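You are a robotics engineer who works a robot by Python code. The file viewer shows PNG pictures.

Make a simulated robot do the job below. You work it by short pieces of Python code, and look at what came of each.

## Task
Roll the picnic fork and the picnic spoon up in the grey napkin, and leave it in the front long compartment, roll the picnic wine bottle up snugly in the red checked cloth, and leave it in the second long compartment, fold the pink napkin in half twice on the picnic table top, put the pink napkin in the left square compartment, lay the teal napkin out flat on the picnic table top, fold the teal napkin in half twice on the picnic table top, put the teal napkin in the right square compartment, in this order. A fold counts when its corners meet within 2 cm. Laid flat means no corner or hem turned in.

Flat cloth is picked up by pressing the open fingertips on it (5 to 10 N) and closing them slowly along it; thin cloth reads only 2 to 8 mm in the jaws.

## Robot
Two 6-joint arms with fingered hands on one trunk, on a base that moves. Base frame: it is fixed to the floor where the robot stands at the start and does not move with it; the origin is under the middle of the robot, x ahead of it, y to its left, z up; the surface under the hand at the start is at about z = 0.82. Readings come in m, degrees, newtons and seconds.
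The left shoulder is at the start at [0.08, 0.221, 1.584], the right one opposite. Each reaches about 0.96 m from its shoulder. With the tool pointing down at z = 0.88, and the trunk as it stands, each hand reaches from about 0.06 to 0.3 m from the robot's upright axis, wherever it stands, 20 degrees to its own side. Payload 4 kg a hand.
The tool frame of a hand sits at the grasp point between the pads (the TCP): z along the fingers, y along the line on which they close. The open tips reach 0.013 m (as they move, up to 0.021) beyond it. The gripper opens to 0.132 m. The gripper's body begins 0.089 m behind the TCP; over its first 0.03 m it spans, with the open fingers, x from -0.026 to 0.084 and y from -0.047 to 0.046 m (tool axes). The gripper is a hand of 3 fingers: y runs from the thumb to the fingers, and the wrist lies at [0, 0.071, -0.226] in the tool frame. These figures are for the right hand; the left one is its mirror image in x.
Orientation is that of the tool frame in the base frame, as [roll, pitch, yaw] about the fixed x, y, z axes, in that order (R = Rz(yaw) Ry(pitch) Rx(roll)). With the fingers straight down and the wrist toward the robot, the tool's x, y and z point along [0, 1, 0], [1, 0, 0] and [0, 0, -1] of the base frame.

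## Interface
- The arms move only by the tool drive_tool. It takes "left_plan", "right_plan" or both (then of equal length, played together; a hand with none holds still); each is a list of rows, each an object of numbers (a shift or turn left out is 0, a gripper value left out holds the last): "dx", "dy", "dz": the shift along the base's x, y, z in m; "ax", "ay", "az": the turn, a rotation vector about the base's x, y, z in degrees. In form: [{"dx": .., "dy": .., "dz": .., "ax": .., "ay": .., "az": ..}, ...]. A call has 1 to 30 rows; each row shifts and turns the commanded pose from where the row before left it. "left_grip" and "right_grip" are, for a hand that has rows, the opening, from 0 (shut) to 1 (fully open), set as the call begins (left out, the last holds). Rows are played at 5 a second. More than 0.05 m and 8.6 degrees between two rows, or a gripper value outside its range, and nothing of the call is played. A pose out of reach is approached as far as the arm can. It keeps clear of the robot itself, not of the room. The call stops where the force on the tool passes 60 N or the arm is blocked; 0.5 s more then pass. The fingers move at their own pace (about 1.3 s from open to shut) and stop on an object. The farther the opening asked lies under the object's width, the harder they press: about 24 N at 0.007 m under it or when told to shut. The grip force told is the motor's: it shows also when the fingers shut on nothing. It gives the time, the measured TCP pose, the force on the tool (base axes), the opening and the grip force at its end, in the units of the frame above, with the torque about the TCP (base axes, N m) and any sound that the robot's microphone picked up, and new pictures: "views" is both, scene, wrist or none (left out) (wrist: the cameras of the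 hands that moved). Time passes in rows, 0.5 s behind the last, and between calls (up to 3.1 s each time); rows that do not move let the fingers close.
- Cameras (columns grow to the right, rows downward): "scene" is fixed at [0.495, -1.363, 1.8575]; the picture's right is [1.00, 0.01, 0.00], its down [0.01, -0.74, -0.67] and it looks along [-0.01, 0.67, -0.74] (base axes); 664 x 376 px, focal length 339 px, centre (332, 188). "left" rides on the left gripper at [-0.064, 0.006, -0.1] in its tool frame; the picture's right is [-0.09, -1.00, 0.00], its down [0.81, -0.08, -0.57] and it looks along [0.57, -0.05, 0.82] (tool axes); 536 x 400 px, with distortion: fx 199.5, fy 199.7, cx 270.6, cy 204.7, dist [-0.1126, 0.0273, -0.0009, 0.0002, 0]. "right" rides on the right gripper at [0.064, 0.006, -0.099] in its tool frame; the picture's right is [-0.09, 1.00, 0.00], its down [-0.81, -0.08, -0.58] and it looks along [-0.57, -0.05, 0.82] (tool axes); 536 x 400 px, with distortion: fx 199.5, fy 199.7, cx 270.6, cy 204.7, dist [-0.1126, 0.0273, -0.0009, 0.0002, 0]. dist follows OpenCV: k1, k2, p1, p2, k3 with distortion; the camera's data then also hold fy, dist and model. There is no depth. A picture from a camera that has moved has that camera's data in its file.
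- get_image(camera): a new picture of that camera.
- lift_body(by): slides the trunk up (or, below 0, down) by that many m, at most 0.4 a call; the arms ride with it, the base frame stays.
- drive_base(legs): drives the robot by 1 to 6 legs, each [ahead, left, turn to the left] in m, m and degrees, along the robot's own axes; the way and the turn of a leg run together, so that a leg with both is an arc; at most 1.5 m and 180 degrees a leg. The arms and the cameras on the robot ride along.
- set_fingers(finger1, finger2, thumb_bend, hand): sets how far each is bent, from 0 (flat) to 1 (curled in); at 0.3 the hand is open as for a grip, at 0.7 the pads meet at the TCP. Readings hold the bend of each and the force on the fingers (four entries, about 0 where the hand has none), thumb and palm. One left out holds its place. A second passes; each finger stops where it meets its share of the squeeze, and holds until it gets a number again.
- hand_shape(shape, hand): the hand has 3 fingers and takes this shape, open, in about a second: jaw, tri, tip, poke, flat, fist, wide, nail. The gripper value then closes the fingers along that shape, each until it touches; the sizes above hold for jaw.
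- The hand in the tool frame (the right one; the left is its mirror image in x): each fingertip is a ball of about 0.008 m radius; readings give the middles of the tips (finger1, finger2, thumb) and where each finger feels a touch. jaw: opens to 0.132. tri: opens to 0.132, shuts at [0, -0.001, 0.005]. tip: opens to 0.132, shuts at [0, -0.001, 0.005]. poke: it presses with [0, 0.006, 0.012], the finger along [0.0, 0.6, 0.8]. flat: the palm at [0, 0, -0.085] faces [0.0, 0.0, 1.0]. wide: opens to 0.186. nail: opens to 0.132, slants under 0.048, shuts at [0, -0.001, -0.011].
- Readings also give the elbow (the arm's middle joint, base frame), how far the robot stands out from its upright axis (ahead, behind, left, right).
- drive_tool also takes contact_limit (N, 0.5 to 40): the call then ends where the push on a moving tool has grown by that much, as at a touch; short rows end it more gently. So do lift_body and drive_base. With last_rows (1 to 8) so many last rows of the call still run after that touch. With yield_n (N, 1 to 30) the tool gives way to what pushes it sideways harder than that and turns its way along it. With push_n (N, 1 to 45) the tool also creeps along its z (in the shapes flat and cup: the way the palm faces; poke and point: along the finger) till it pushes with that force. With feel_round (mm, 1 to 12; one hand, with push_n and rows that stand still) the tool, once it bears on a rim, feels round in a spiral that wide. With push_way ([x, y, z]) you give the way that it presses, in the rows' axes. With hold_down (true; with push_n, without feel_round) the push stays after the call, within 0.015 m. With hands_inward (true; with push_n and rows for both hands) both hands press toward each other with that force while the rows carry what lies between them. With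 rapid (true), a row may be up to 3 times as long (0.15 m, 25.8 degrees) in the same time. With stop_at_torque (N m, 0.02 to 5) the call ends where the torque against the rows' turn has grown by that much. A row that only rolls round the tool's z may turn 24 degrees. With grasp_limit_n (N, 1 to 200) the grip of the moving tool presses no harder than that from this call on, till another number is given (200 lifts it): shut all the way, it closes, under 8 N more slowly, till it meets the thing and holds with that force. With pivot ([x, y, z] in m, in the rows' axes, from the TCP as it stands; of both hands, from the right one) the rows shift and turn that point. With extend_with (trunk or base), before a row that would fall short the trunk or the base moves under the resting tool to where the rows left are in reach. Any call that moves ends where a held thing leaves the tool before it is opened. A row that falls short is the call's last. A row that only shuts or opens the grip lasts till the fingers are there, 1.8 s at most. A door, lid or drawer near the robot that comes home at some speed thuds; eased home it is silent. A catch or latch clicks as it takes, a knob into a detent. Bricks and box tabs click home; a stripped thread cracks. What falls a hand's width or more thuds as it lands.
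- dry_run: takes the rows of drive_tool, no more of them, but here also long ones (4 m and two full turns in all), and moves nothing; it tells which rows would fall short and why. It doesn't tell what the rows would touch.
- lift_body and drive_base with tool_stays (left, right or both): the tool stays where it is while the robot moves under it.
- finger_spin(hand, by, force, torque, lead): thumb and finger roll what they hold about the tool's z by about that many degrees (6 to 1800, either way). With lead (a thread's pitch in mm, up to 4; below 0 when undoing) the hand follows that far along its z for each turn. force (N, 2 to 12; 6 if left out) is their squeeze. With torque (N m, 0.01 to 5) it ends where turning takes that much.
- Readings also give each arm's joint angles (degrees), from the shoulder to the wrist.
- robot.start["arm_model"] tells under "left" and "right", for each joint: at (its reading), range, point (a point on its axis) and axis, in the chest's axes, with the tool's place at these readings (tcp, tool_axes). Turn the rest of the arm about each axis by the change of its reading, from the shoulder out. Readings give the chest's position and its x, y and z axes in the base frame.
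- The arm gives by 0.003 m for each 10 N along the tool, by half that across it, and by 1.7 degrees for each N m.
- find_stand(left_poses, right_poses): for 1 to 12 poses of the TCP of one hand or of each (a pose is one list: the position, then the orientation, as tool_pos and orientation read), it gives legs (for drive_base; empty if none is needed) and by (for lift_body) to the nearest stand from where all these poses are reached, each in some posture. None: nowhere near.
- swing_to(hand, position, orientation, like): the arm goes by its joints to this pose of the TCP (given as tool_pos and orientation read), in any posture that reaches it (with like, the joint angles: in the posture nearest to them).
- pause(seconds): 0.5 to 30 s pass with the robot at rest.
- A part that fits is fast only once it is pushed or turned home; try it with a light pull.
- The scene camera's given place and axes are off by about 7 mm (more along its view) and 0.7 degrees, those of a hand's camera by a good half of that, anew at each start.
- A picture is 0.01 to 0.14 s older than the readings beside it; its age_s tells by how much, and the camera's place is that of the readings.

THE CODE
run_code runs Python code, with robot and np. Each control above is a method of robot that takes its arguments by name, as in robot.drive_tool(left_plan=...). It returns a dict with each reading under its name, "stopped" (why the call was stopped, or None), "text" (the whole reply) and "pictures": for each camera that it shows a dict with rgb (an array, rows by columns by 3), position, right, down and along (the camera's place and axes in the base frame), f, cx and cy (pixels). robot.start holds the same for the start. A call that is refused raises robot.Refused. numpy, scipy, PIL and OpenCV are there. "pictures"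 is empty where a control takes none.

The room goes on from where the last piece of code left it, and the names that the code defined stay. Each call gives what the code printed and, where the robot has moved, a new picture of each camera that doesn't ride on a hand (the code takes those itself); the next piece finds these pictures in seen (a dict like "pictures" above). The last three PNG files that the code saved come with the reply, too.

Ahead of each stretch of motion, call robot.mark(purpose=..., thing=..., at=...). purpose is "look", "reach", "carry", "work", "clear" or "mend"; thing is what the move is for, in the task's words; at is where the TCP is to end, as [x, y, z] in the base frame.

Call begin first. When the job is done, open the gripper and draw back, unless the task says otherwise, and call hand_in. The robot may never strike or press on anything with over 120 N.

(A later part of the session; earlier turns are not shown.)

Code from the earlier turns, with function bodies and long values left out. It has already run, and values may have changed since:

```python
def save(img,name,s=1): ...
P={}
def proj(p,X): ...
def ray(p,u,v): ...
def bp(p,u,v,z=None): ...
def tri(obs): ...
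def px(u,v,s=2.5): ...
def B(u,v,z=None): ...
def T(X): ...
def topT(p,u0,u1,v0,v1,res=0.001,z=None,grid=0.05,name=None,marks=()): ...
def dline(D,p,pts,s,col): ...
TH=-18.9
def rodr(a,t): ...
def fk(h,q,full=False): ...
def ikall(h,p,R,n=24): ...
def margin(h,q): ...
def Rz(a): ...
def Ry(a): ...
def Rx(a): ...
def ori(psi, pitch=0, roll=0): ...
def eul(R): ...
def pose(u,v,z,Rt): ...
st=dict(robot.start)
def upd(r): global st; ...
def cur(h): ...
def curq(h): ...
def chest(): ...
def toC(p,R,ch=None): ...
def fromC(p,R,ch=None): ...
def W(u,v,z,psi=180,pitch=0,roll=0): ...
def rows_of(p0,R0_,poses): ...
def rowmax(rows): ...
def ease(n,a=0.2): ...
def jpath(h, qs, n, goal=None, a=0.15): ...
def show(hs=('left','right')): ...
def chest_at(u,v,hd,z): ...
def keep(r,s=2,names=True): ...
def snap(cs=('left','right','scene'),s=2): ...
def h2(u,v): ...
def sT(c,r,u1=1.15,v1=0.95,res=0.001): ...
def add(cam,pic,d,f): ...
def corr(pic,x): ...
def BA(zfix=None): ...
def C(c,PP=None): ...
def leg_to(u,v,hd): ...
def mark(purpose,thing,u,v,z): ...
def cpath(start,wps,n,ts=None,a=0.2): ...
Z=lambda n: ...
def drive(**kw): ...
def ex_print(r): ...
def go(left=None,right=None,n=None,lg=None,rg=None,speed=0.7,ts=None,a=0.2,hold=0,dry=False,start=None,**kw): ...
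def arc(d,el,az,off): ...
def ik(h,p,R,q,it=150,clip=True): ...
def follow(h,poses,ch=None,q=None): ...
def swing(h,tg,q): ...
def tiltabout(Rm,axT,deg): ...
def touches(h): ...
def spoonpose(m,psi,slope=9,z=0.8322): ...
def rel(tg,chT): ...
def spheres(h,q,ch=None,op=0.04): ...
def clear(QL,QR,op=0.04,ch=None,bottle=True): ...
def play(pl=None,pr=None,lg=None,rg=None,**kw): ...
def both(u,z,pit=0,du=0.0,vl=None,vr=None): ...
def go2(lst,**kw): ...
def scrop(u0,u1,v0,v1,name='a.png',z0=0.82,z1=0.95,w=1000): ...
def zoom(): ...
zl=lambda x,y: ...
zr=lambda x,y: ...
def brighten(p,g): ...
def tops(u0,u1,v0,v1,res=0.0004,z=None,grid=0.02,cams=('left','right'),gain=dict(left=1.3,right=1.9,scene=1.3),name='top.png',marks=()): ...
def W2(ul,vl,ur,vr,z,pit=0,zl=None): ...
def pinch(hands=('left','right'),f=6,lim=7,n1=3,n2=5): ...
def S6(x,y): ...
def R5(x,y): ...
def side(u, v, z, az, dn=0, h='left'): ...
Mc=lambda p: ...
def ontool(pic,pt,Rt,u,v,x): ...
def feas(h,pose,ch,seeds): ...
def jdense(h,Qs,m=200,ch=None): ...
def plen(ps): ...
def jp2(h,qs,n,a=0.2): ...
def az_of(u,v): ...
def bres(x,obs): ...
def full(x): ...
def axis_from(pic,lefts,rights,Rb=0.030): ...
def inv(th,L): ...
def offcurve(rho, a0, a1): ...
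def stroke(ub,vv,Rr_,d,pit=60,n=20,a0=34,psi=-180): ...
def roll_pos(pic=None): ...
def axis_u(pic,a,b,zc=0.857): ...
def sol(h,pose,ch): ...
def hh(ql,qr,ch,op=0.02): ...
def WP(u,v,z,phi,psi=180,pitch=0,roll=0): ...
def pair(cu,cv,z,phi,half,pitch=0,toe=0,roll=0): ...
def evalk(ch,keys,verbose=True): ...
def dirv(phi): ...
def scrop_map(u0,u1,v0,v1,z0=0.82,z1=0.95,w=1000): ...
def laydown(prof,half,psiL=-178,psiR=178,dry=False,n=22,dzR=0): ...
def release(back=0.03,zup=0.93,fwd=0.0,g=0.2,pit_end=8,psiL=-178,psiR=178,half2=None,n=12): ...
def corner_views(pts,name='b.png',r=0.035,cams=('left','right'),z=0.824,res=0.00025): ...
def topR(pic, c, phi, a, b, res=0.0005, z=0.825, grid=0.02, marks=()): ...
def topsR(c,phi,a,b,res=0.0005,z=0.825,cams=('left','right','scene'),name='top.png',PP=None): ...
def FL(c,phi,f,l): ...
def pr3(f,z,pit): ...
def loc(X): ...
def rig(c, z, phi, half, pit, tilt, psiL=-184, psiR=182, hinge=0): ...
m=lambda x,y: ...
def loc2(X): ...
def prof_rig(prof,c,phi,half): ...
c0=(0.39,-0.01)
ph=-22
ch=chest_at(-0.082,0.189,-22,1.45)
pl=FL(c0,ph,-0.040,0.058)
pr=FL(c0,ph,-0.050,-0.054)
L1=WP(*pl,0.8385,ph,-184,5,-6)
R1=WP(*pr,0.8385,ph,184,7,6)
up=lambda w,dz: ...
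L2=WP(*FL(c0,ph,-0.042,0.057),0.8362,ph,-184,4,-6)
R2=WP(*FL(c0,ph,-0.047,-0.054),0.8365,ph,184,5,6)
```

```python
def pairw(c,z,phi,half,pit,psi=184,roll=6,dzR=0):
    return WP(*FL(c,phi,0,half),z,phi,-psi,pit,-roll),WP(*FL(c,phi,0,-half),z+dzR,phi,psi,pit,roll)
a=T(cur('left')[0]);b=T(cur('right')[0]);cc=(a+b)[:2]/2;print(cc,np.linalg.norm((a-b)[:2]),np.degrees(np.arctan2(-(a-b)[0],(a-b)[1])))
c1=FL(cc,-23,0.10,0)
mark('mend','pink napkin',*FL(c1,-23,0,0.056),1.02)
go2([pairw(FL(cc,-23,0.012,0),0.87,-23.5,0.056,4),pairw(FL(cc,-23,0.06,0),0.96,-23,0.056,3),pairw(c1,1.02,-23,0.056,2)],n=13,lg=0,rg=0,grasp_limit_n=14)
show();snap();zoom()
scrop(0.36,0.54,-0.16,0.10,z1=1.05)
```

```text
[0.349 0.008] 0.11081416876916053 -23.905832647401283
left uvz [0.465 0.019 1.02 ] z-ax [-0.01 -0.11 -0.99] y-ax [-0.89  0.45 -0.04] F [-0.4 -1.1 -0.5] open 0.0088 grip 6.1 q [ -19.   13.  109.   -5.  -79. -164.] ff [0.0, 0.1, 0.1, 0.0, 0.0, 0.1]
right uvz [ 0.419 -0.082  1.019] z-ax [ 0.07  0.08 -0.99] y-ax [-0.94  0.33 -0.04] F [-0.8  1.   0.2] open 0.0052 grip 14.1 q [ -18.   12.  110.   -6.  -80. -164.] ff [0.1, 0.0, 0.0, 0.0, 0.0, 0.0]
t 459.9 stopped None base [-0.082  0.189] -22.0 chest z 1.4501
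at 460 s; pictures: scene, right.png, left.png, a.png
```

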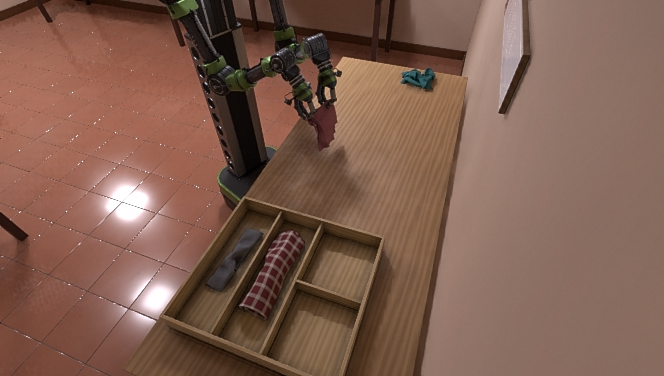

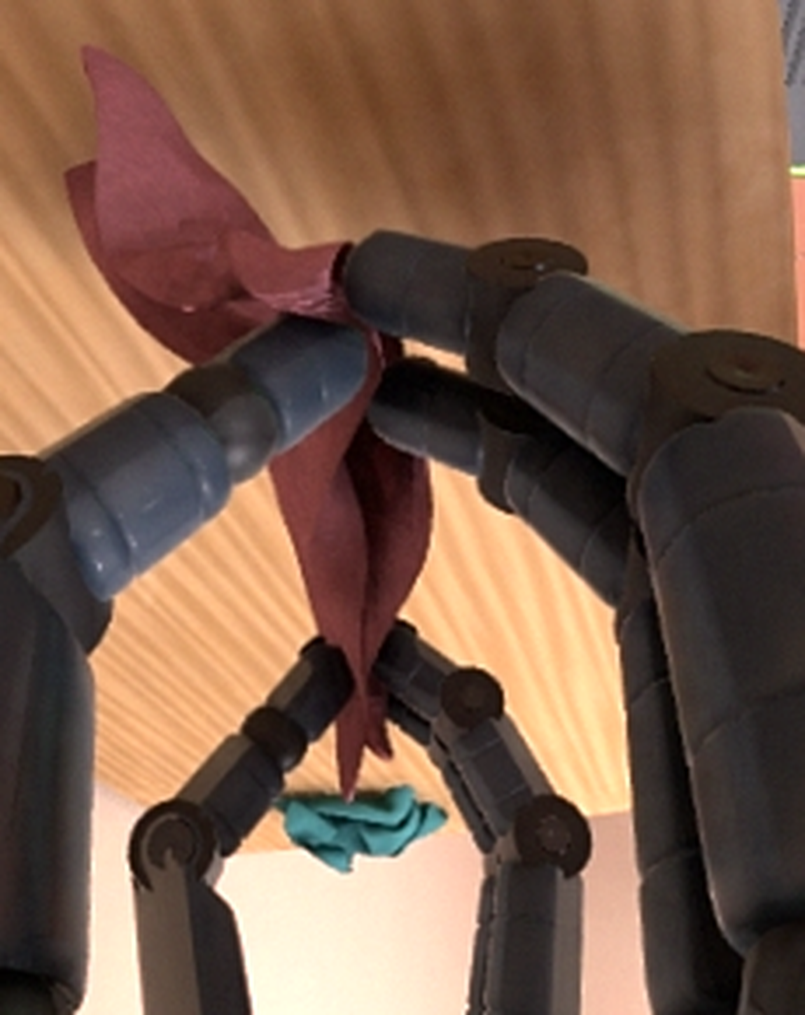

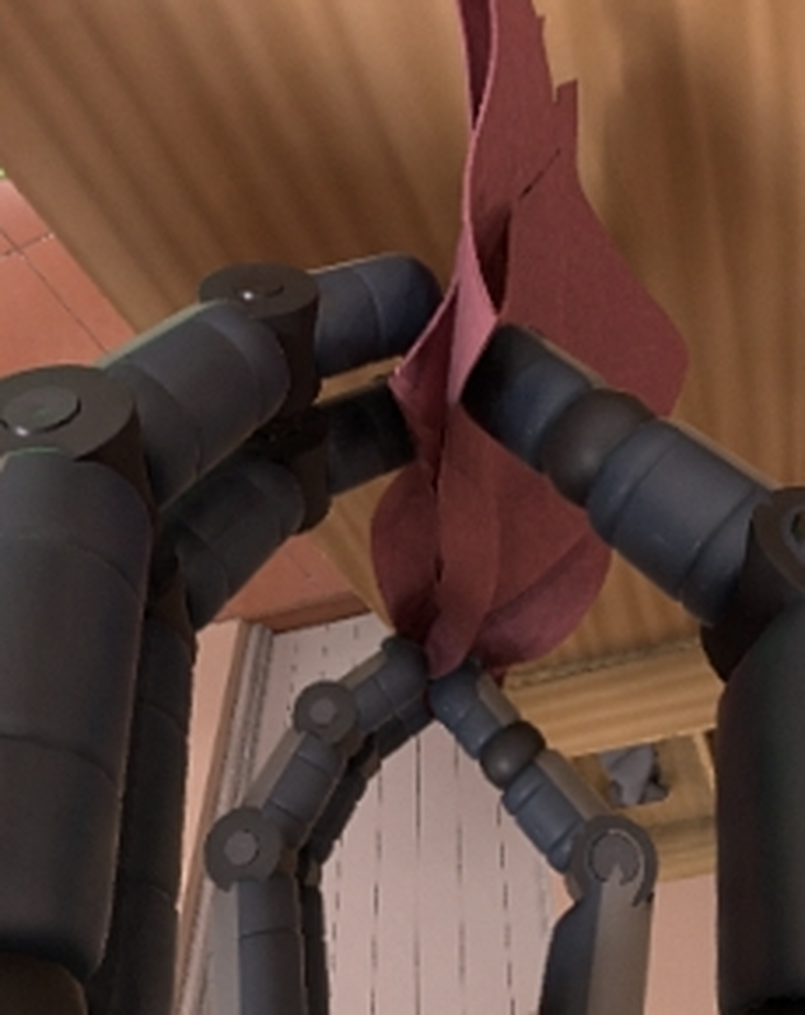

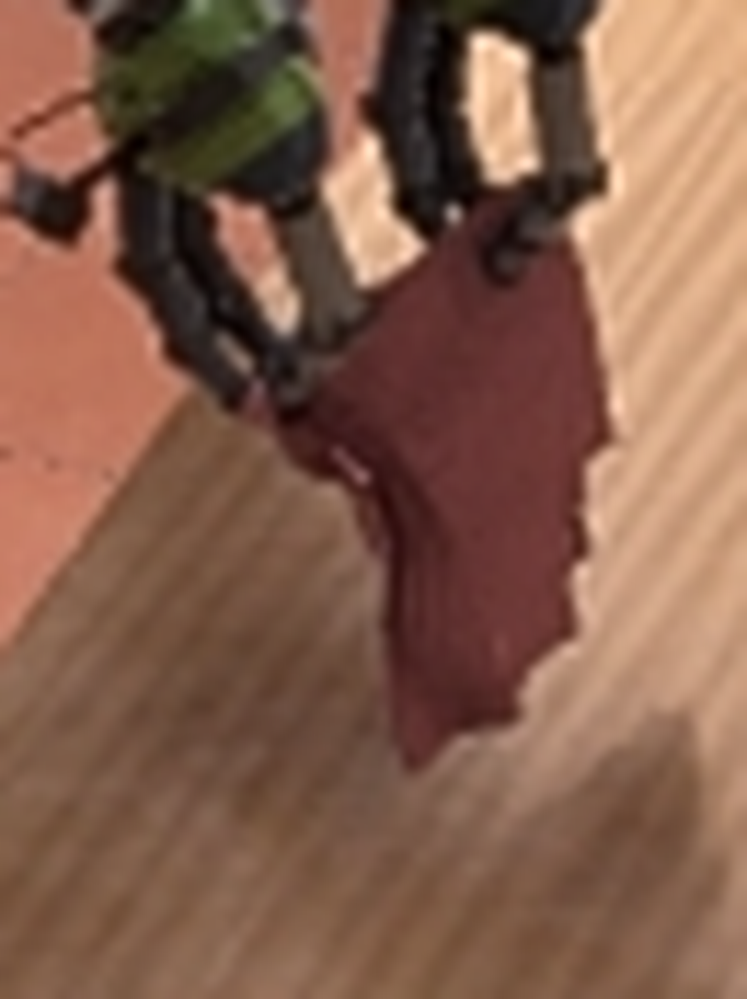

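```python
save(np.clip(P['left']['rgb'][0:220,200:380]*1.6,0,255).astype(np.uint8),'left.png',5)
save(np.clip(P['right']['rgb'][60:260,150:330]*1.9,0,255).astype(np.uint8),'right.png',5)
print(st['left_bend'],st['left_fingertips'],st['right_bend'],st['right_fingertips'])
```

```text
[0.69, 0.7, 0.68] [[-0.0124, 0.0106, 0.0036], [0.0124, 0.0095, 0.0039], [0.0002, -0.0085, 0.0025]] [0.71, 0.7, 0.69] [[0.0118, 0.0071, 0.004], [-0.012, 0.0095, 0.0046], [0.0002, -0.0074, 0.0024]]
at 460 s; pictures: left.png, right.png
```

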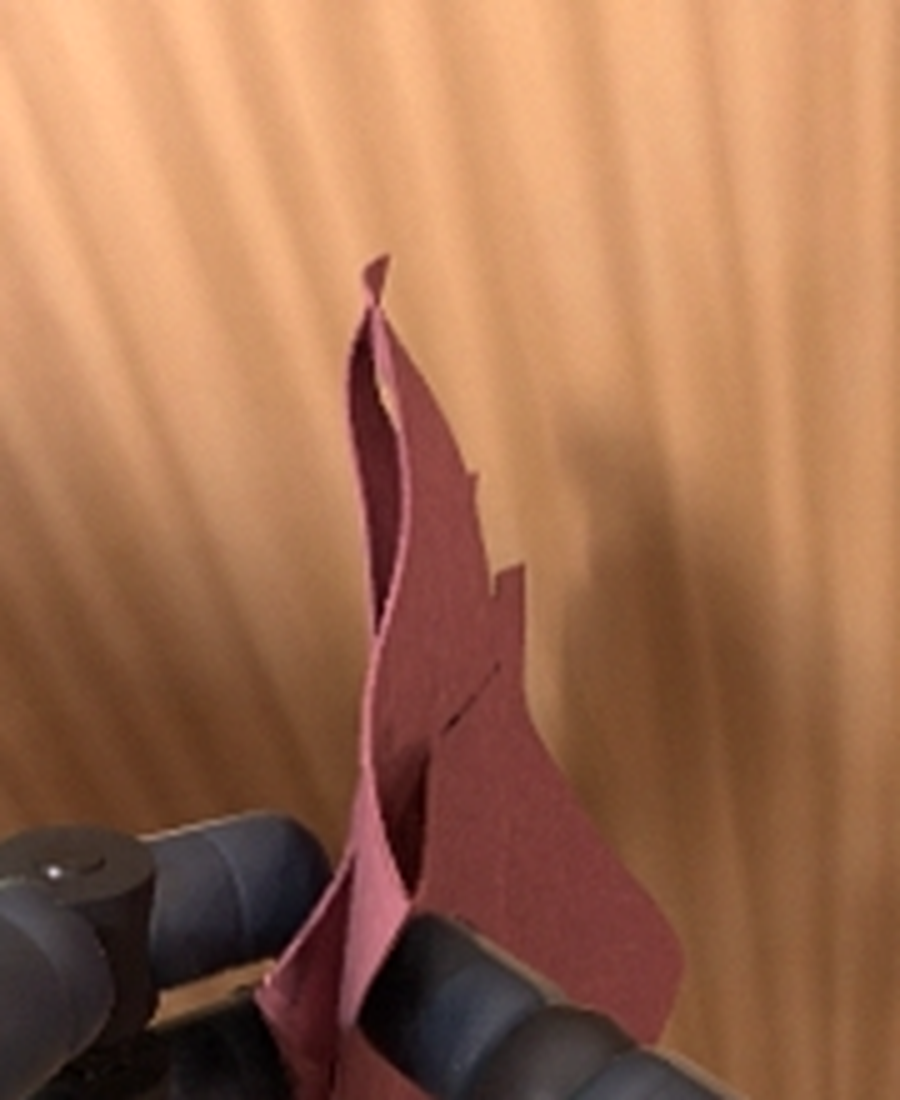

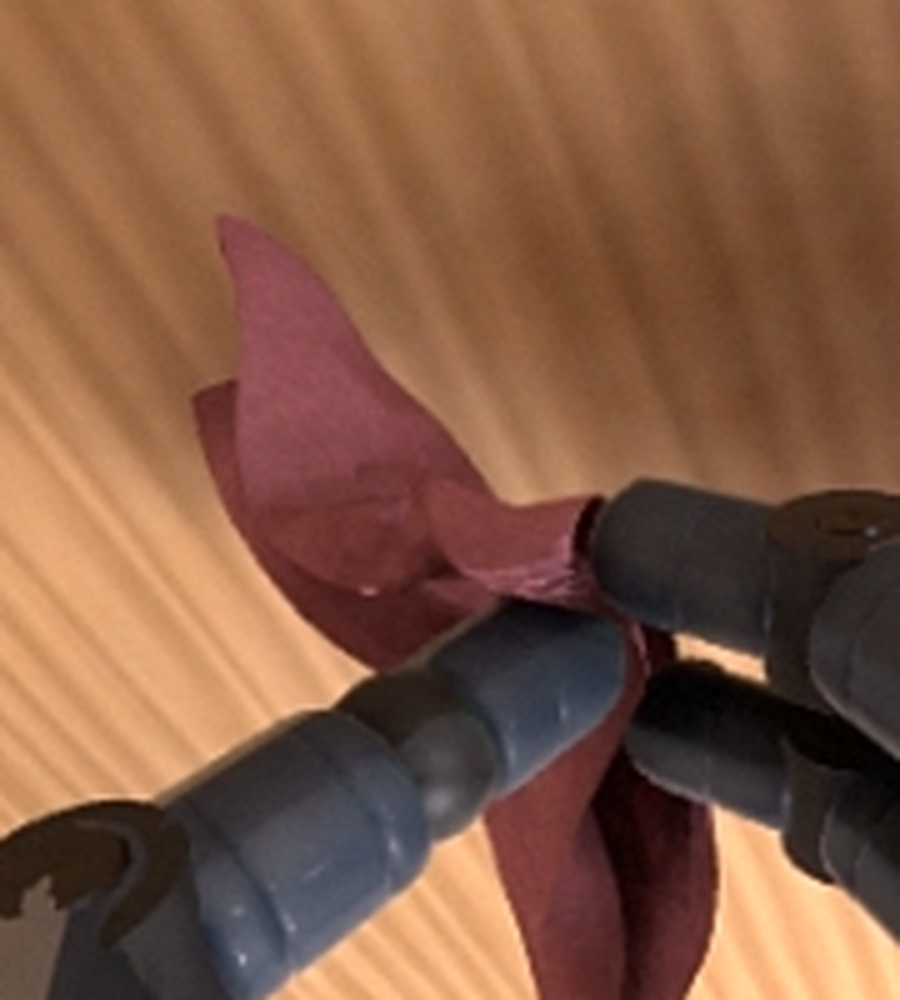

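```python
m=scrop_map(0.36,0.54,-0.16,0.10,z1=1.05)
lp=lambda x,y:(200+(x+.5)/5-.5,(y+.5)/5-.5);rp=lambda x,y:(150+(x+.5)/5-.5,60+(y+.5)/5-.5)
d=dirv(-23);sv=np.array([-d[1],d[0]])
def rel(X):X=T(X);return np.round([(X[:2]-c1)@d,(X[:2]-c1)@sv,X[2]],3)
for nm,o in dict(inner=[(C('left'),*lp(385,257)),(C('scene'),*m(612,440))],inner2=[(C('left'),*lp(375,305)),(C('scene'),*m(612,440))],A4=[(C('left'),*lp(476,472)),(C('scene'),*m(586,555))],A1=[(C('left'),*lp(523,565)),(C('scene'),*m(577,635))],ridge=[(C('left'),*lp(683,960)),(C('scene'),*m(520,718))],ridge2=[(C('right'),*rp(192,398)),(C('scene'),*m(520,718))],N=[(C('right'),*rp(220,215)),(C('scene'),*m(410,770))]).items():
    X,e=tri(o);print(nm,rel(X),np.round(e,4))
```

```text
inner [0.009 0.122 0.9  ] [0.002 0.002]
inner2 [0.01  0.116 0.903] [0.001 0.001]
A4 [0.032 0.082 0.877] [0.003 0.003]
A1 [0.048 0.058 0.86 ] [0.002 0.002]
ridge [ 0.097 -0.029  0.902] [0.001 0.001]
ridge2 [ 0.099 -0.037  0.904] [0.004 0.004]
N [ 0.084 -0.077  0.898] [0.002 0.002]
at 460 s; pictures: none, as the robot has not moved
```

```python
print([ (k,st[k]) for k in st if 'trunk' in k or 'chest' in k], robot.start.get('trunk travel'), [ (k,robot.start[k]) for k in robot.start if 'chest' in k])
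def tryq(h,pose,ch,seed=None):
    best=None
    for s in ([seed] if seed is not None else [])+[[-20,15,80,-20,-70,-140.],[-20,15,80,-20,-90,-60.],[-20,15,60,0,-100,0.]]:
        q,e=ik(h,*toC(*pose,ch),s,it=100)
        if q[4]<0 and (best is None or e<best[1]):best=(q,e)
        if best and best[1]<1e-3:break
    return best
fq=lambda b:'%s%s'%(b[0].round().astype(int).tolist(),'' if b[1]<1e-3 else ' X%.3f'%b[1])
for cz in(1.45,1.52):
  ch=chest_at(0,0,0,cz)
  for x in(0.5,0.58):
    for psi,pit in((0,15),(0,25),(25,15),(25,25),(45,10),(45,20)):
        print(cz,x,psi,pit,fq(tryq('right',W(x,0.08,0.838,psi,pit),ch)),fq(tryq('right',W(x-0.03,0.03,0.93,psi+25,pit),ch)))
for cz in(1.45,1.52,1.58,1.64):
  ch=chest_at(0,0,0,cz);print(cz)
  evalk(ch,[pair(x,0,z,0,0.16,p,0,15) for x,z,p in((0.58,1.2,10),(0.55,1.2,20),(0.44,1.0,15),(0.6,0.86,-5),(0.55,0.86,-5))])
```

```text
[('trunk travel left (down, up)', [-0.703, 0.137]), ('chest position', [-0.013, 0.2025, 1.4501]), ('chest axes', [[0.7547, -0.6561, -0.0025], [0.6561, 0.7547, 0.0], [0.0018, -0.0016, 1.0]])] None [('chest position', [0.0056, 0.0009, 1.5836]), ('chest axes', [[1.0, 0.0, -0.0031], [0.0, 1.0, -0.0007], [0.0031, 0.0007, 1.0]])]
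1.45 0.5 0 15 [-35, 23, 65, 15, -109, 37] [-36, 16, 92, -1, -115, 12] X0.132
1.45 0.5 0 25 [-38, 17, 74, 9, -103, 39] [-39, 11, 97, -6, -115, 14] X0.084
1.45 0.5 25 15 [-38, 26, 61, 1, -114, 15] [-39, 16, 91, -21, -115, -17] X0.126
1.45 0.5 25 25 [-41, 20, 70, -4, -109, 19] [-42, 11, 96, -24, -115, -12] X0.083
1.45 0.5 45 10 [-39, 29, 54, -10, -115, -5] X0.007 [-41, 17, 88, -32, -115, -42] X0.103
1.45 0.5 45 20 [-42, 23, 64, -14, -113, -1] [-44, 13, 93, -36, -115, -36] X0.069
1.45 0.58 0 15 [-31, 39, 39, 13, -100, 30] [-31, 27, 74, -3, -115, 6] X0.091
1.45 0.58 0 25 [-33, 30, 54, 8, -97, 33] [-33, 22, 82, -8, -115, 8] X0.051
1.45 0.58 25 15 [-33, 43, 32, -2, -101, 11] [-34, 27, 74, -22, -115, -21] X0.077
1.45 0.58 25 25 [-36, 33, 49, -6, -101, 14] [-36, 21, 81, -25, -115, -17] X0.041
1.45 0.58 45 10 [-34, 52, 12, -11, -96, -6] X0.005 [-35, 28, 71, -32, -115, -44] X0.051
1.45 0.58 45 20 [-37, 38, 40, -16, -102, -3] [-37, 23, 79, -36, -115, -39] X0.022
1.52 0.5 0 15 [-35, 27, 47, 14, -95, 34] [-35, 16, 80, -1, -115, 12] X0.051
1.52 0.5 0 25 [-38, 20, 58, 9, -90, 37] [-38, 10, 86, -5, -115, 16] X0.007
1.52 0.5 25 15 [-38, 31, 41, 1, -98, 15] [-39, 16, 79, -18, -115, -13] X0.049
1.52 0.5 25 25 [-41, 23, 52, -4, -95, 20] [-42, 11, 84, -22, -115, -7] X0.011
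1.52 0.5 45 10 [-39, 38, 27, -9, -97, -2] [-40, 17, 77, -28, -115, -35] X0.034
1.52 0.5 45 20 [-42, 28, 44, -13, -98, 3] [-43, 12, 82, -32, -115, -29] X0.005
1.52 0.58 0 15 [-31, 47, 12, 13, -79, 26] X0.017 [-31, 28, 62, -3, -115, 7] X0.008
1.52 0.58 0 25 [-33, 38, 28, 8, -79, 30] [-33, 21, 71, -7, -111, 10]
1.52 0.58 25 15 [-33, 47, 12, -1, -84, 11] X0.024 [-34, 27, 61, -19, -115, -16]
1.52 0.58 25 25 [-36, 46, 12, -6, -77, 16] X0.004 [-36, 21, 70, -23, -110, -11]
1.52 0.58 45 10 [-34, 47, 12, -11, -87, -5] X0.037 [-35, 29, 59, -29, -112, -37]
1.52 0.58 45 20 [-37, 46, 12, -15, -82, 2] X0.016 [-37, 23, 67, -33, -109, -31]
1.45
     [-1, 24, 126, 9, -99, -166] [-1, 24, 126, 9, -99, -166] hh 0.277
     [-2, 15, 137, 5, -91, -166] [-2, 15, 137, 6, -91, -166] hh 0.275
     [-3, -20, 135, 8, -59, -170] [-2, -20, 135, 8, -59, -171] hh 0.276
     [0, 13, 81, 14, -59, -172] X0.034 [0, 14, 81, 14, -59, -172] X0.036 hh 0.256
     [0, 6, 91, 14, -61, -172] X0.030 [0, 6, 91, 14, -62, -172] X0.032 hh 0.259
1.52
     [-1, 16, 123, 9, -88, -168] [-1, 16, 123, 9, -88, -168] hh 0.277
     [-2, 5, 133, 6, -78, -167] [-2, 5, 133, 6, -78, -167] hh 0.275
     [-3, -23, 124, 9, -46, -172] X0.002 [-2, -23, 124, 9, -46, -172] X0.006 hh 0.273
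     [-1, 15, 67, 16, -47, -172] X0.053 [0, 15, 67, 16, -47, -172] X0.055 hh 0.244
     [-1, 7, 78, 15, -50, -172] X0.048 [0, 7, 78, 15, -50, -172] X0.050 hh 0.247
1.58
     [-1, 10, 119, 9, -78, -170] [-1, 10, 119, 9, -78, -170] hh 0.277
     [-2, -1, 128, 6, -66, -168] [-2, -1, 128, 6, -66, -168] hh 0.275
     [-3, -23, 115, 11, -36, -172] X0.015 [-2, -23, 115, 11, -36, -172] X0.019 hh 0.264
     [-1, 19, 50, 18, -35, -172] X0.075 [-1, 19, 51, 18, -35, -172] X0.076 hh 0.229
     [-1, 10, 64, 17, -39, -172] X0.067 [-1, 10, 64, 17, -39, -172] X0.068 hh 0.234
1.64
     [-1, 5, 113, 9, -68, -171] [-1, 5, 113, 10, -68, -172] hh 0.277
     [-2, -5, 122, 7, -56, -169] [-2, -5, 122, 7, -56, -170] hh 0.275
     [-3, -21, 103, 13, -27, -172] X0.028 [-3, -21, 104, 13, -27, -172] X0.032 hh 0.254
     [-2, 26, 30, 21, -21, -172] X0.096 [-2, 26, 30, 21, -21, -172] X0.097 hh 0.212
     [-2, 16, 45, 20, -26, -172] X0.088 [-2, 15, 46, 20, -26, -172] X0.090 hh 0.217
at 460 s; pictures: none, as the robot has not moved
```

```python
prof=[(-0.015,1.0,6),(0.0,0.965,11),(0.045,0.905,18),(0.078,0.864,23),(0.088,0.851,24)]
mark('mend','pink napkin',*FL(c1,-23,-0.088,0.056),0.851)
go2([pairw(FL(c1,-23,-k,0),z,-23,0.056,p) for k,z,p in prof],n=13,a=0.15,lg=0,rg=0)
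ce=FL(c1,-23,-0.088,0)
mark('clear','pink napkin',*FL(ce,-23,0.06,0.11),0.95)
go2([pairw(FL(ce,-23,-0.008,0),0.855,-23,0.056,24),pairw(FL(ce,-23,-0.012,0),0.88,-23,0.06,22),pairw(FL(ce,-23,0.06,0),0.95,-23,0.11,10,psi=176,roll=3)],n=11,ts=[0,1.6,2.8,6],lg=0.25,rg=0.25)
show();snap()
tops(0.29,0.61,-0.17,0.17,res=0.0005,z=0.828,cams=('left','right'),name='top.png')
save(np.clip(P['left']['rgb'][110:330,180:430]*1.6,0,255).astype(np.uint8),'left.png',4.5)
```

```text
left uvz [0.459 0.082 0.949] z-ax [ 0.14 -0.11 -0.98] y-ax [-0.93  0.31 -0.17] F [-0.   0.4 -0.4] open 0.0327 grip 0.0 q [ -17.   -1.  111.  -15.  -63. -157.] ff [0.0, 0.0, 0.1, 0.1, 0.1, 0.0]
right uvz [ 0.373 -0.118  0.95 ] z-ax [ 0.18 -0.02 -0.98] y-ax [-0.87  0.46 -0.16] F [-1.   0.5 -0.5] open 0.033 grip 0.0 q [ -16.   -2.  112.  -15.  -63. -156.] ff [0.0, 0.0, 0.1, 0.0, 0.0, 0.0]
t 465.8 stopped None base [-0.082  0.189] -22.0 chest z 1.4498
at 466 s; pictures: scene, right.png, top.png, left.png
```

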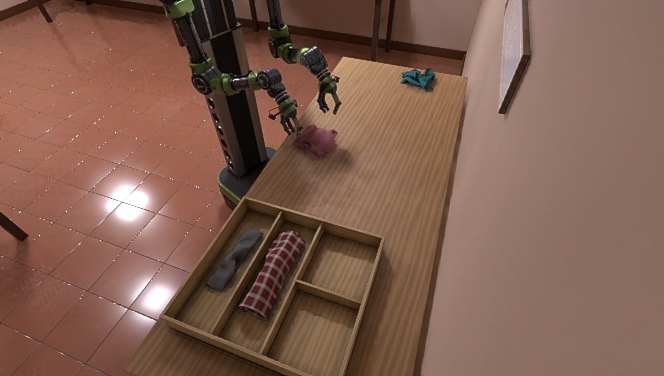

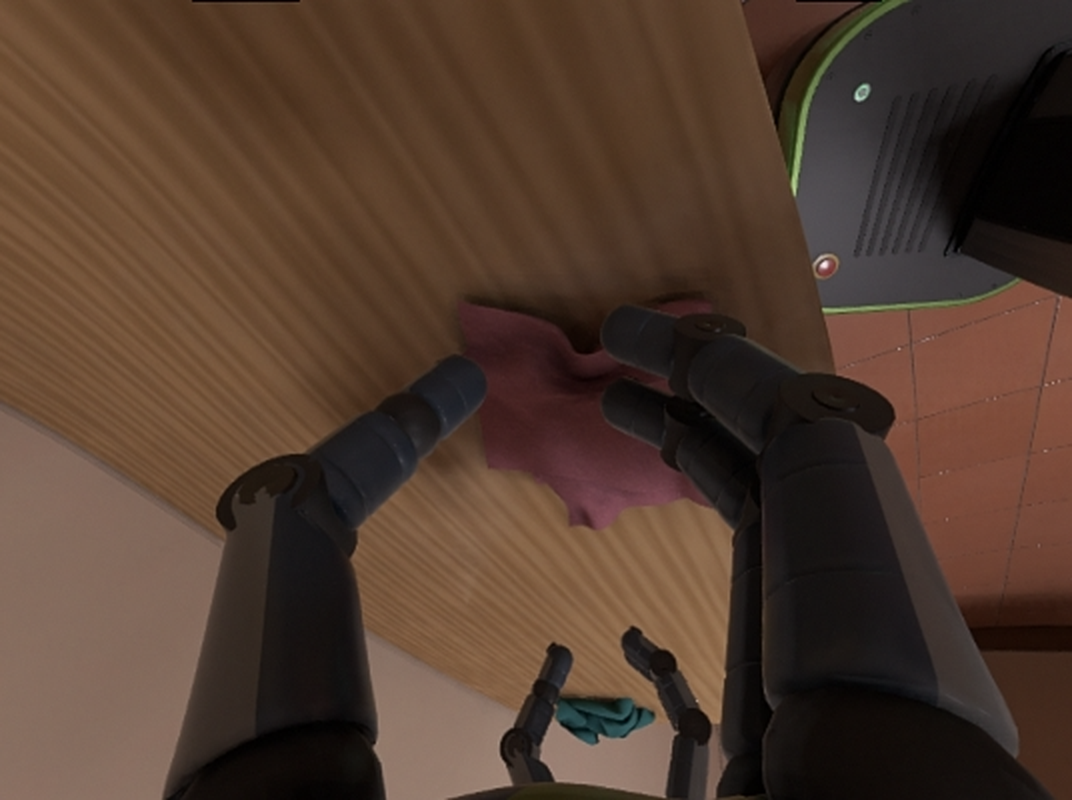

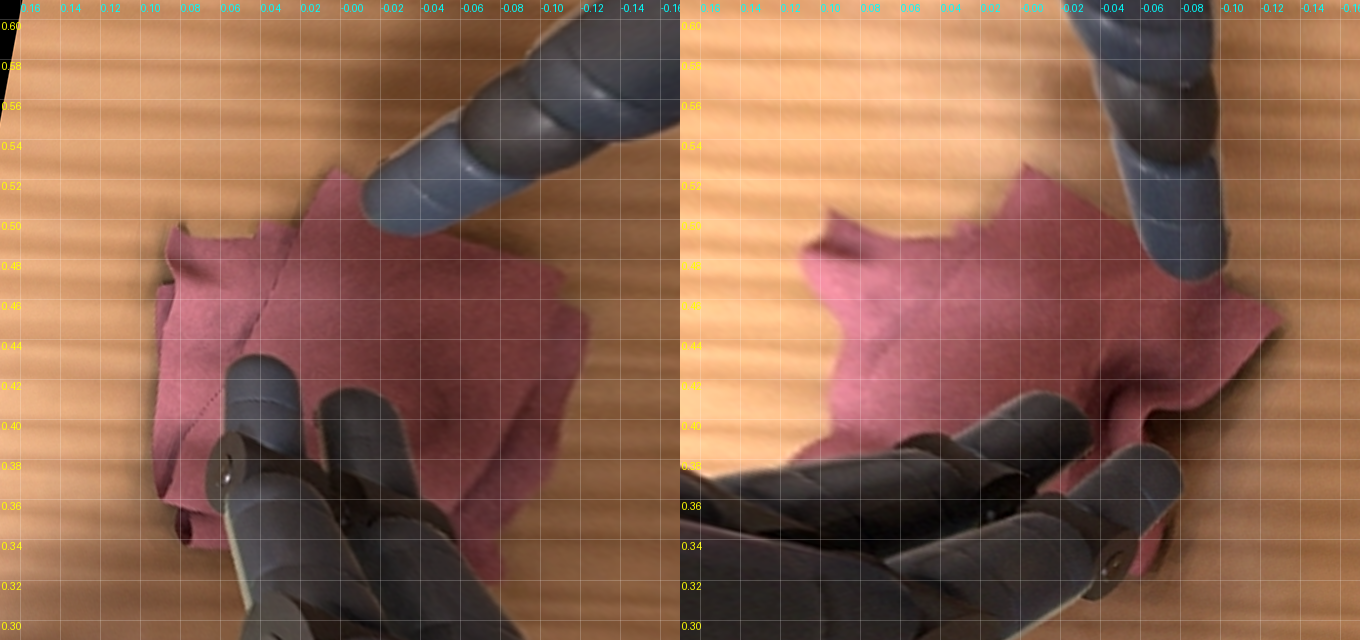

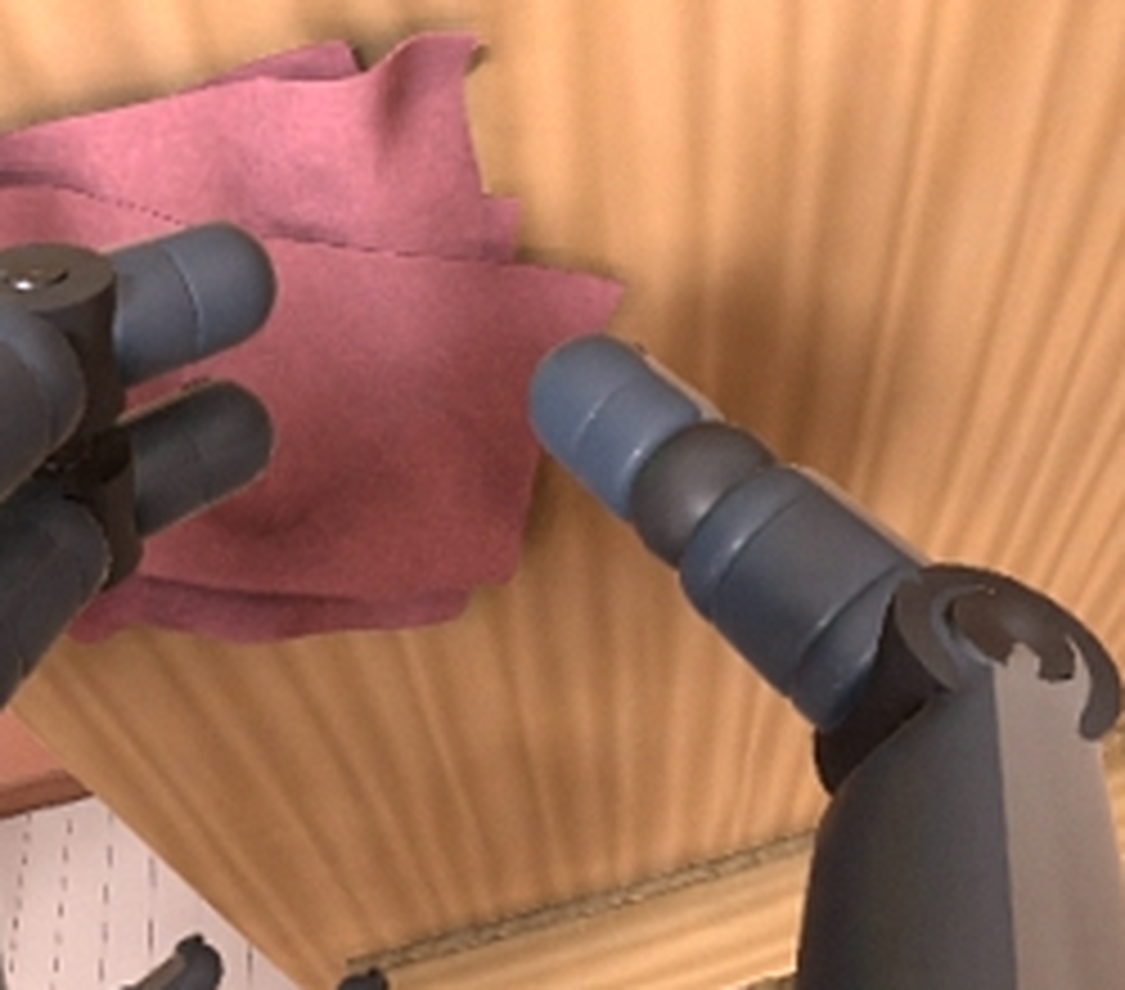

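```python
PK1={k:dict(v) for k,v in P.items()}
mark('mend','pink napkin',0.484,0.068,0.90)
r=upd(robot.drive_base(legs=[leg_to(0.125,0.43,-45)]));print(r['stopped']);show()
ph=-45
x,y,h=st['robot x, y, heading'];bb=T([x,y,0]);ch=chest_at(bb[0],bb[1],h-TH,st['chest position'][2])
for psi,pit,roll in((75,8,0),(80,8,8),(90,5,10)):
    print(psi,fq(tryq('right',WP(0.484,0.068,0.837,ph,psi,pit,roll),ch)),fq(tryq('right',WP(0.484,0.068,0.90,ph,psi+10,pit+5,roll),ch)))
snap()
tops(0.29,0.61,-0.17,0.17,res=0.0005,z=0.828,cams=('left','right'),name='top.png')
```

```text
None
left uvz [0.588 0.124 0.948] z-ax [ 0.08 -0.16 -0.98] y-ax [-0.73  0.66 -0.17] F [ 0.4 -0.5 -0.6] open 0.0327 grip 0.1 q [ -17.   -1.  111.  -15.  -63. -157.] ff [0.0, 0.0, 0.1, 0.1, 0.0, 0.1]
right uvz [ 0.428 -0.026  0.949] z-ax [ 0.15 -0.09 -0.98] y-ax [-0.62  0.76 -0.16] F [ 0.1 -0.1  0.7] open 0.033 grip 0.1 q [ -16.   -2.  112.  -16.  -63. -156.] ff [0.0, 0.0, 0.0, 0.0, 0.0, 0.1]
t 468.4 stopped None base [0.131 0.436] -45.2 chest z 1.4513
75 [-34, 19, 69, -31, -112, -44] [-36, 15, 85, -40, -114, -57]
80 [-31, 15, 76, -27, -107, -51] [-33, 11, 91, -35, -109, -61]
90 [-31, 15, 77, -28, -103, -61] [-33, 10, 92, -34, -104, -71]
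at 468 s; pictures: scene, left.png, right.png, top.png
```

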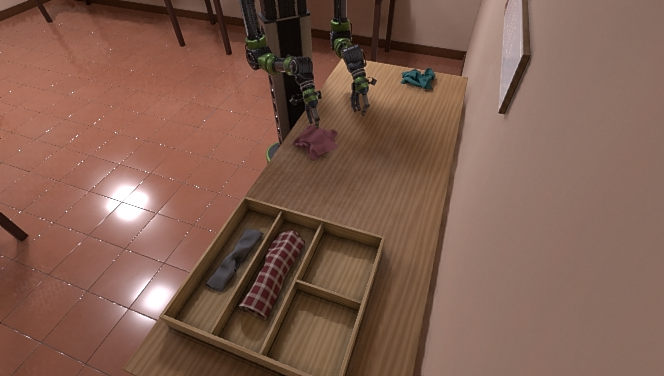

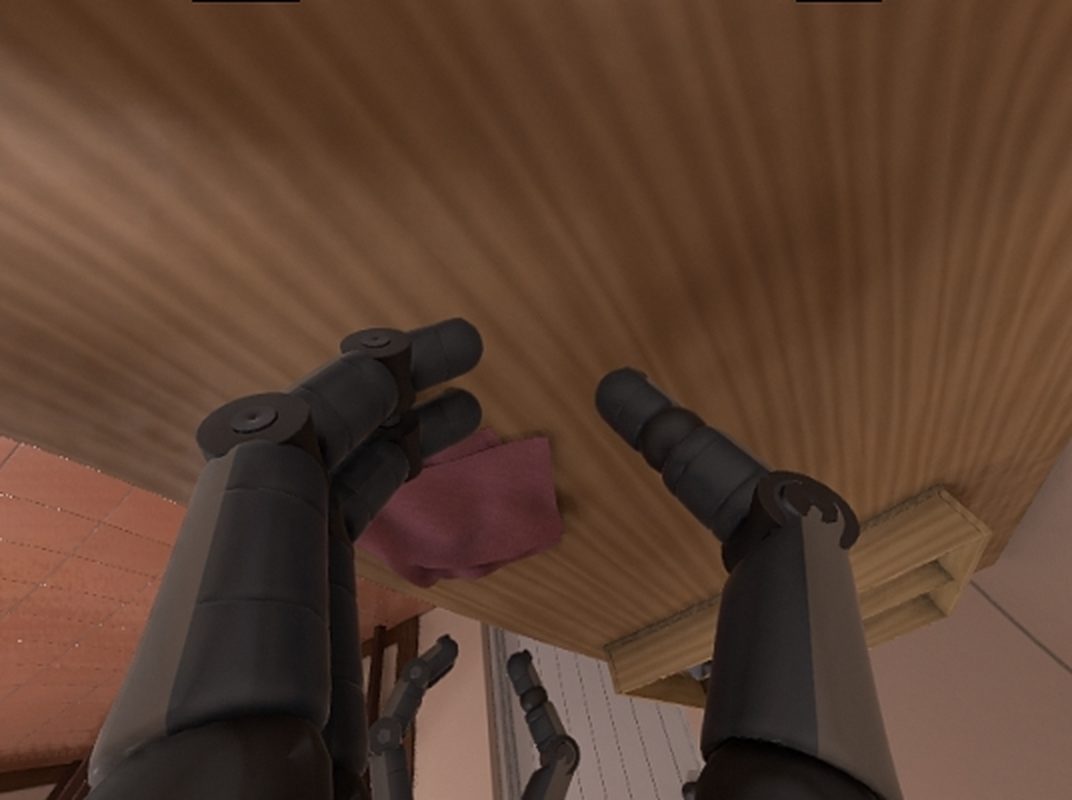

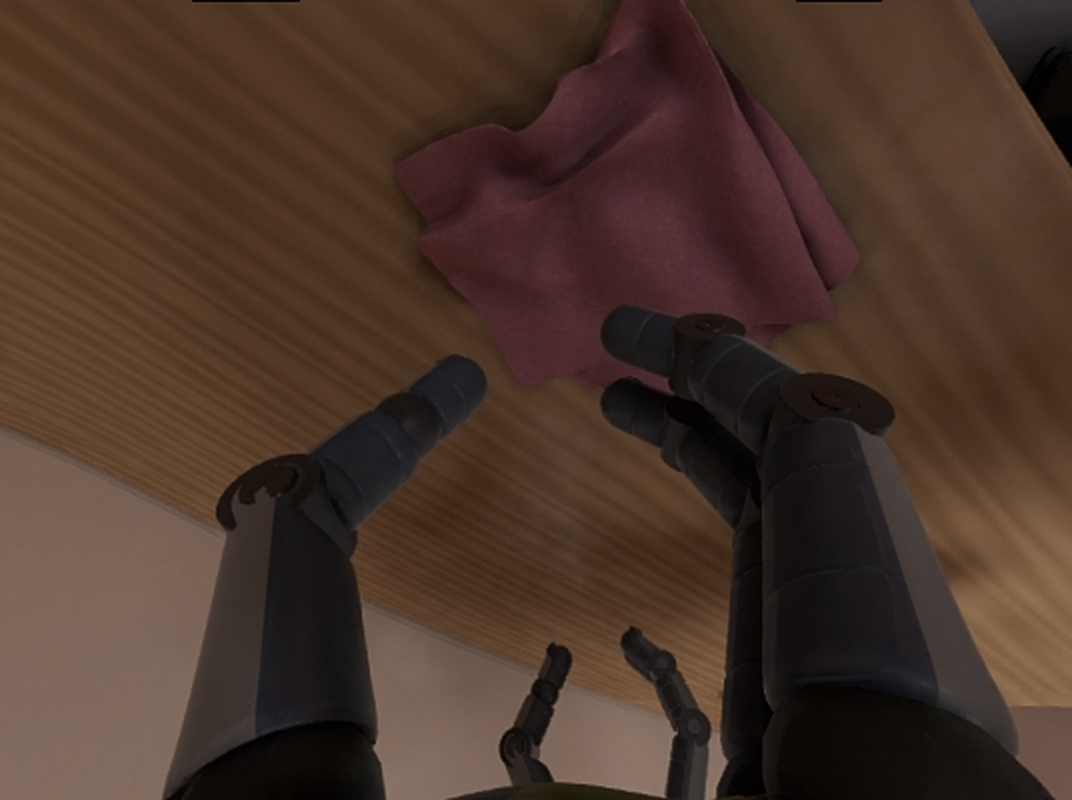

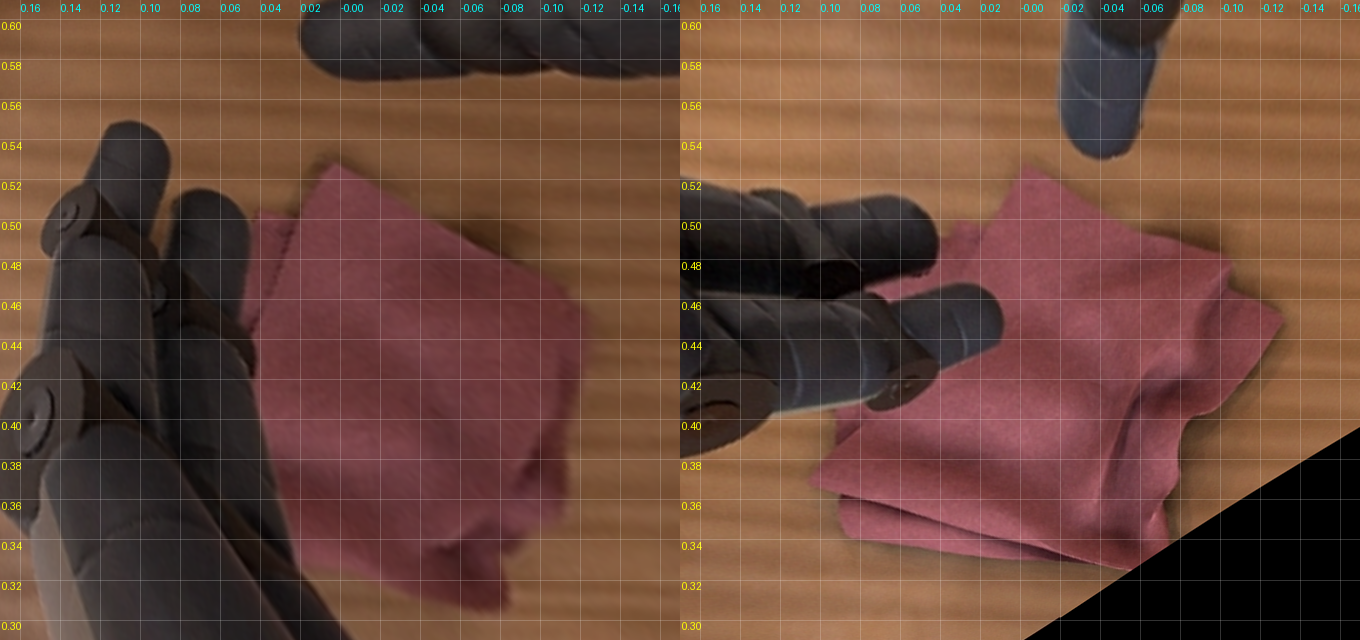

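```python
A2=np.array([0.485,0.070])
Lw=WP(*FL(A2,ph,0.0,0.25),0.93,ph,-130,8,-10);Rw=WP(*A2,0.872,ph,78,9,6)
evalk(ch,[(Lw,WP(*A2,0.9,ph,130,9,6)),(Lw,Rw)])
mark('reach','pink napkin',*A2,0.872)
go(Lw,[WP(*FL(A2,ph,0.01,-0.05),0.93,ph,125,10,3),Rw],n=16,lg=0.25,rg=0.22)
show();snap();zoom()
corner_views([(0.48,0.075)],r=0.05,cams=('right','left'),z=0.827,res=0.0002)
```

```text
[1, -3, 113, -22, -77, -127] [-35, 7, 95, -40, -88, -95] hh 0.090
     [1, -3, 113, -22, -77, -127] [-32, 16, 81, -30, -113, -51] hh 0.087
right n 16 ik err 0.0 margin 1.1 maxdq 8.7 end [ -33.   16.   82.  -30. -114.  -51.]
left uvz [0.66  0.246 0.929] z-ax [-0.02 -0.22 -0.98] y-ax [-0.99 -0.1   0.05] F [ 0.3 -0.3  0. ] open 0.0327 grip 0.1 q [   1.   -4.  114.  -22.  -77. -127.] ff [0.0, 0.0, 0.0, 0.0, 0.0, 0.1]
right uvz [0.484 0.071 0.873] z-ax [ 0.17 -0.04 -0.98] y-ax [0.83 0.54 0.13] F [ 0.3 -0.8 -0.5] open 0.0275 grip 0.1 q [ -33.   16.   81.  -30. -114.  -51.] ff [0.0, 0.0, 0.0, 0.0, 0.0, 0.0]
t 472.2 stopped None base [0.131 0.436] -45.2 chest z 1.4513
at 472 s; pictures: scene, right.png, left.png, b.png
```

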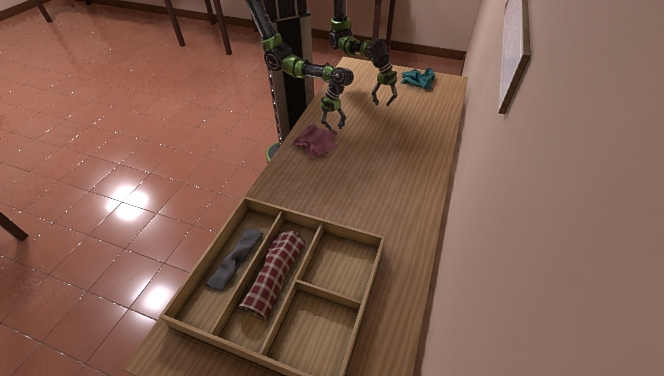

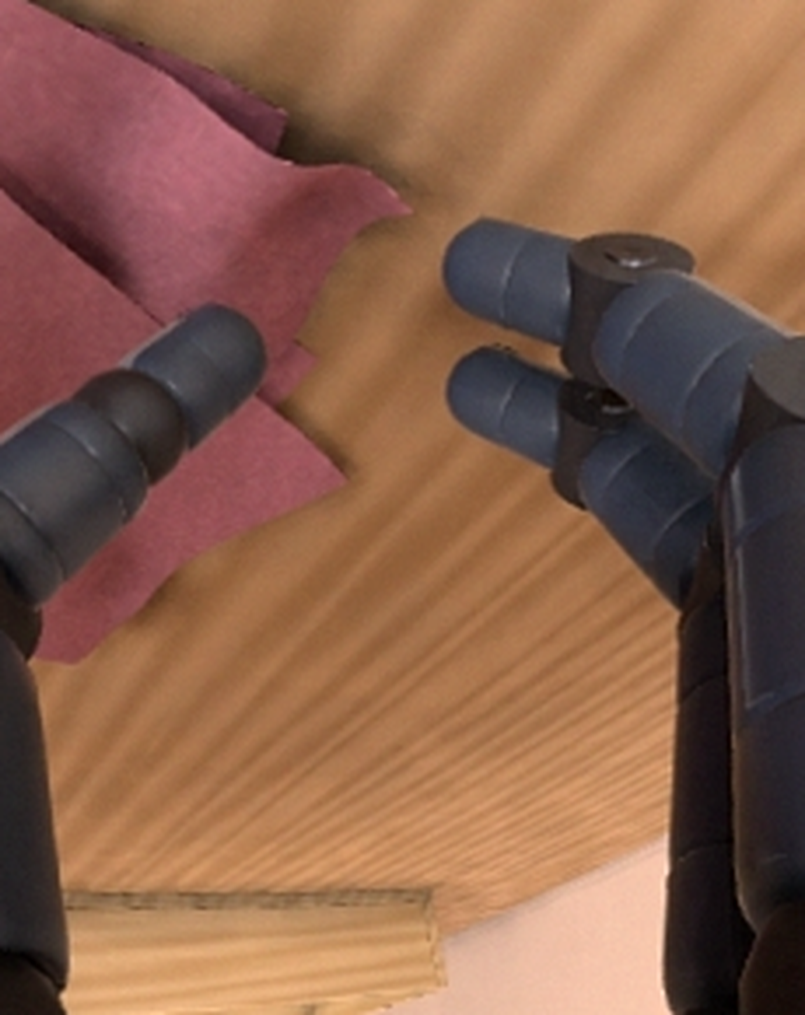

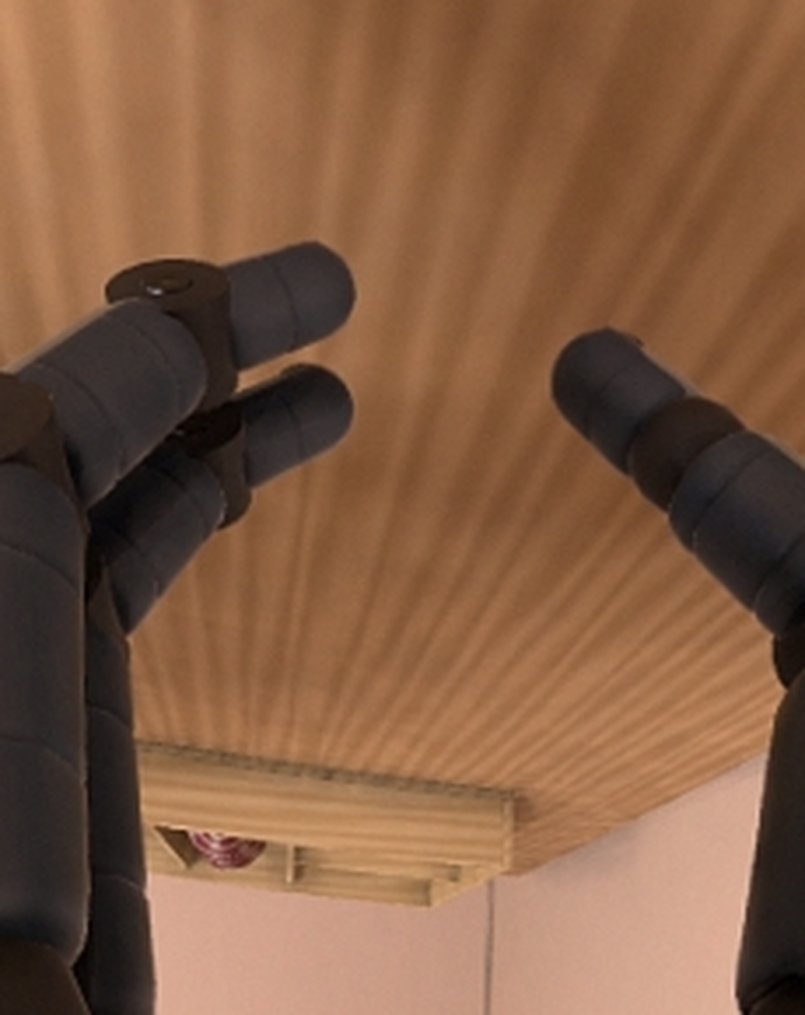

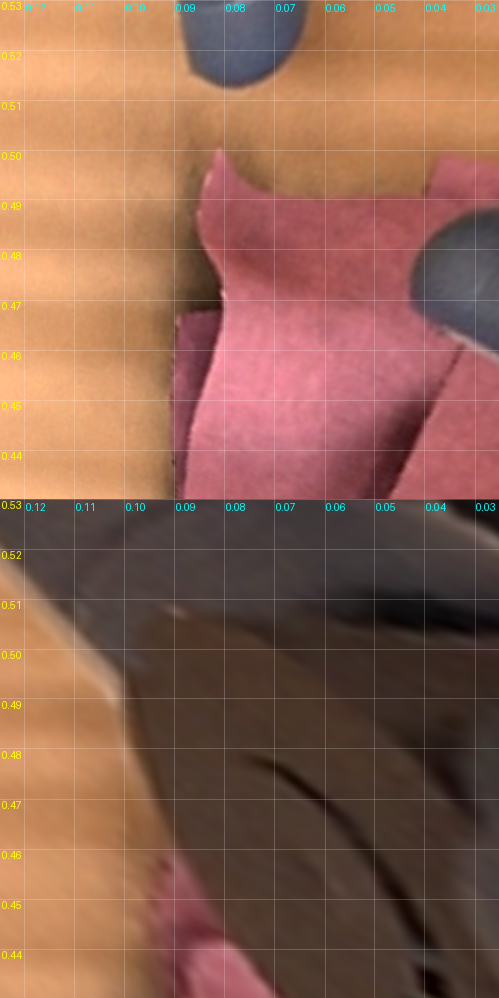

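```python
A2=np.array([0.484,0.067])
mark('reach','pink napkin',*A2,0.836)
go(None,WP(*A2,0.8368,ph,78,8,1),n=4)
pinch(('right',),f=3,n1=2,n2=5)
show(('right',));snap();zoom()
```

```text
pressed [(array([0.483, 0.067, 0.837]), 2.1)]
right uvz [0.484 0.067 0.837] z-ax [ 0.12 -0.08 -0.99] y-ax [0.84 0.55 0.05] F [-0.9 -0.7  4.8] open 0.0 grip 2.9 q [ -34.   18.   72.  -32. -111.  -47.] ff [0.0, 0.1, 0.0, 0.0, 0.1, 0.1]
t 476.2 stopped None base [0.131 0.436] -45.2 chest z 1.4511
at 477 s; pictures: scene, right.png, left.png
```

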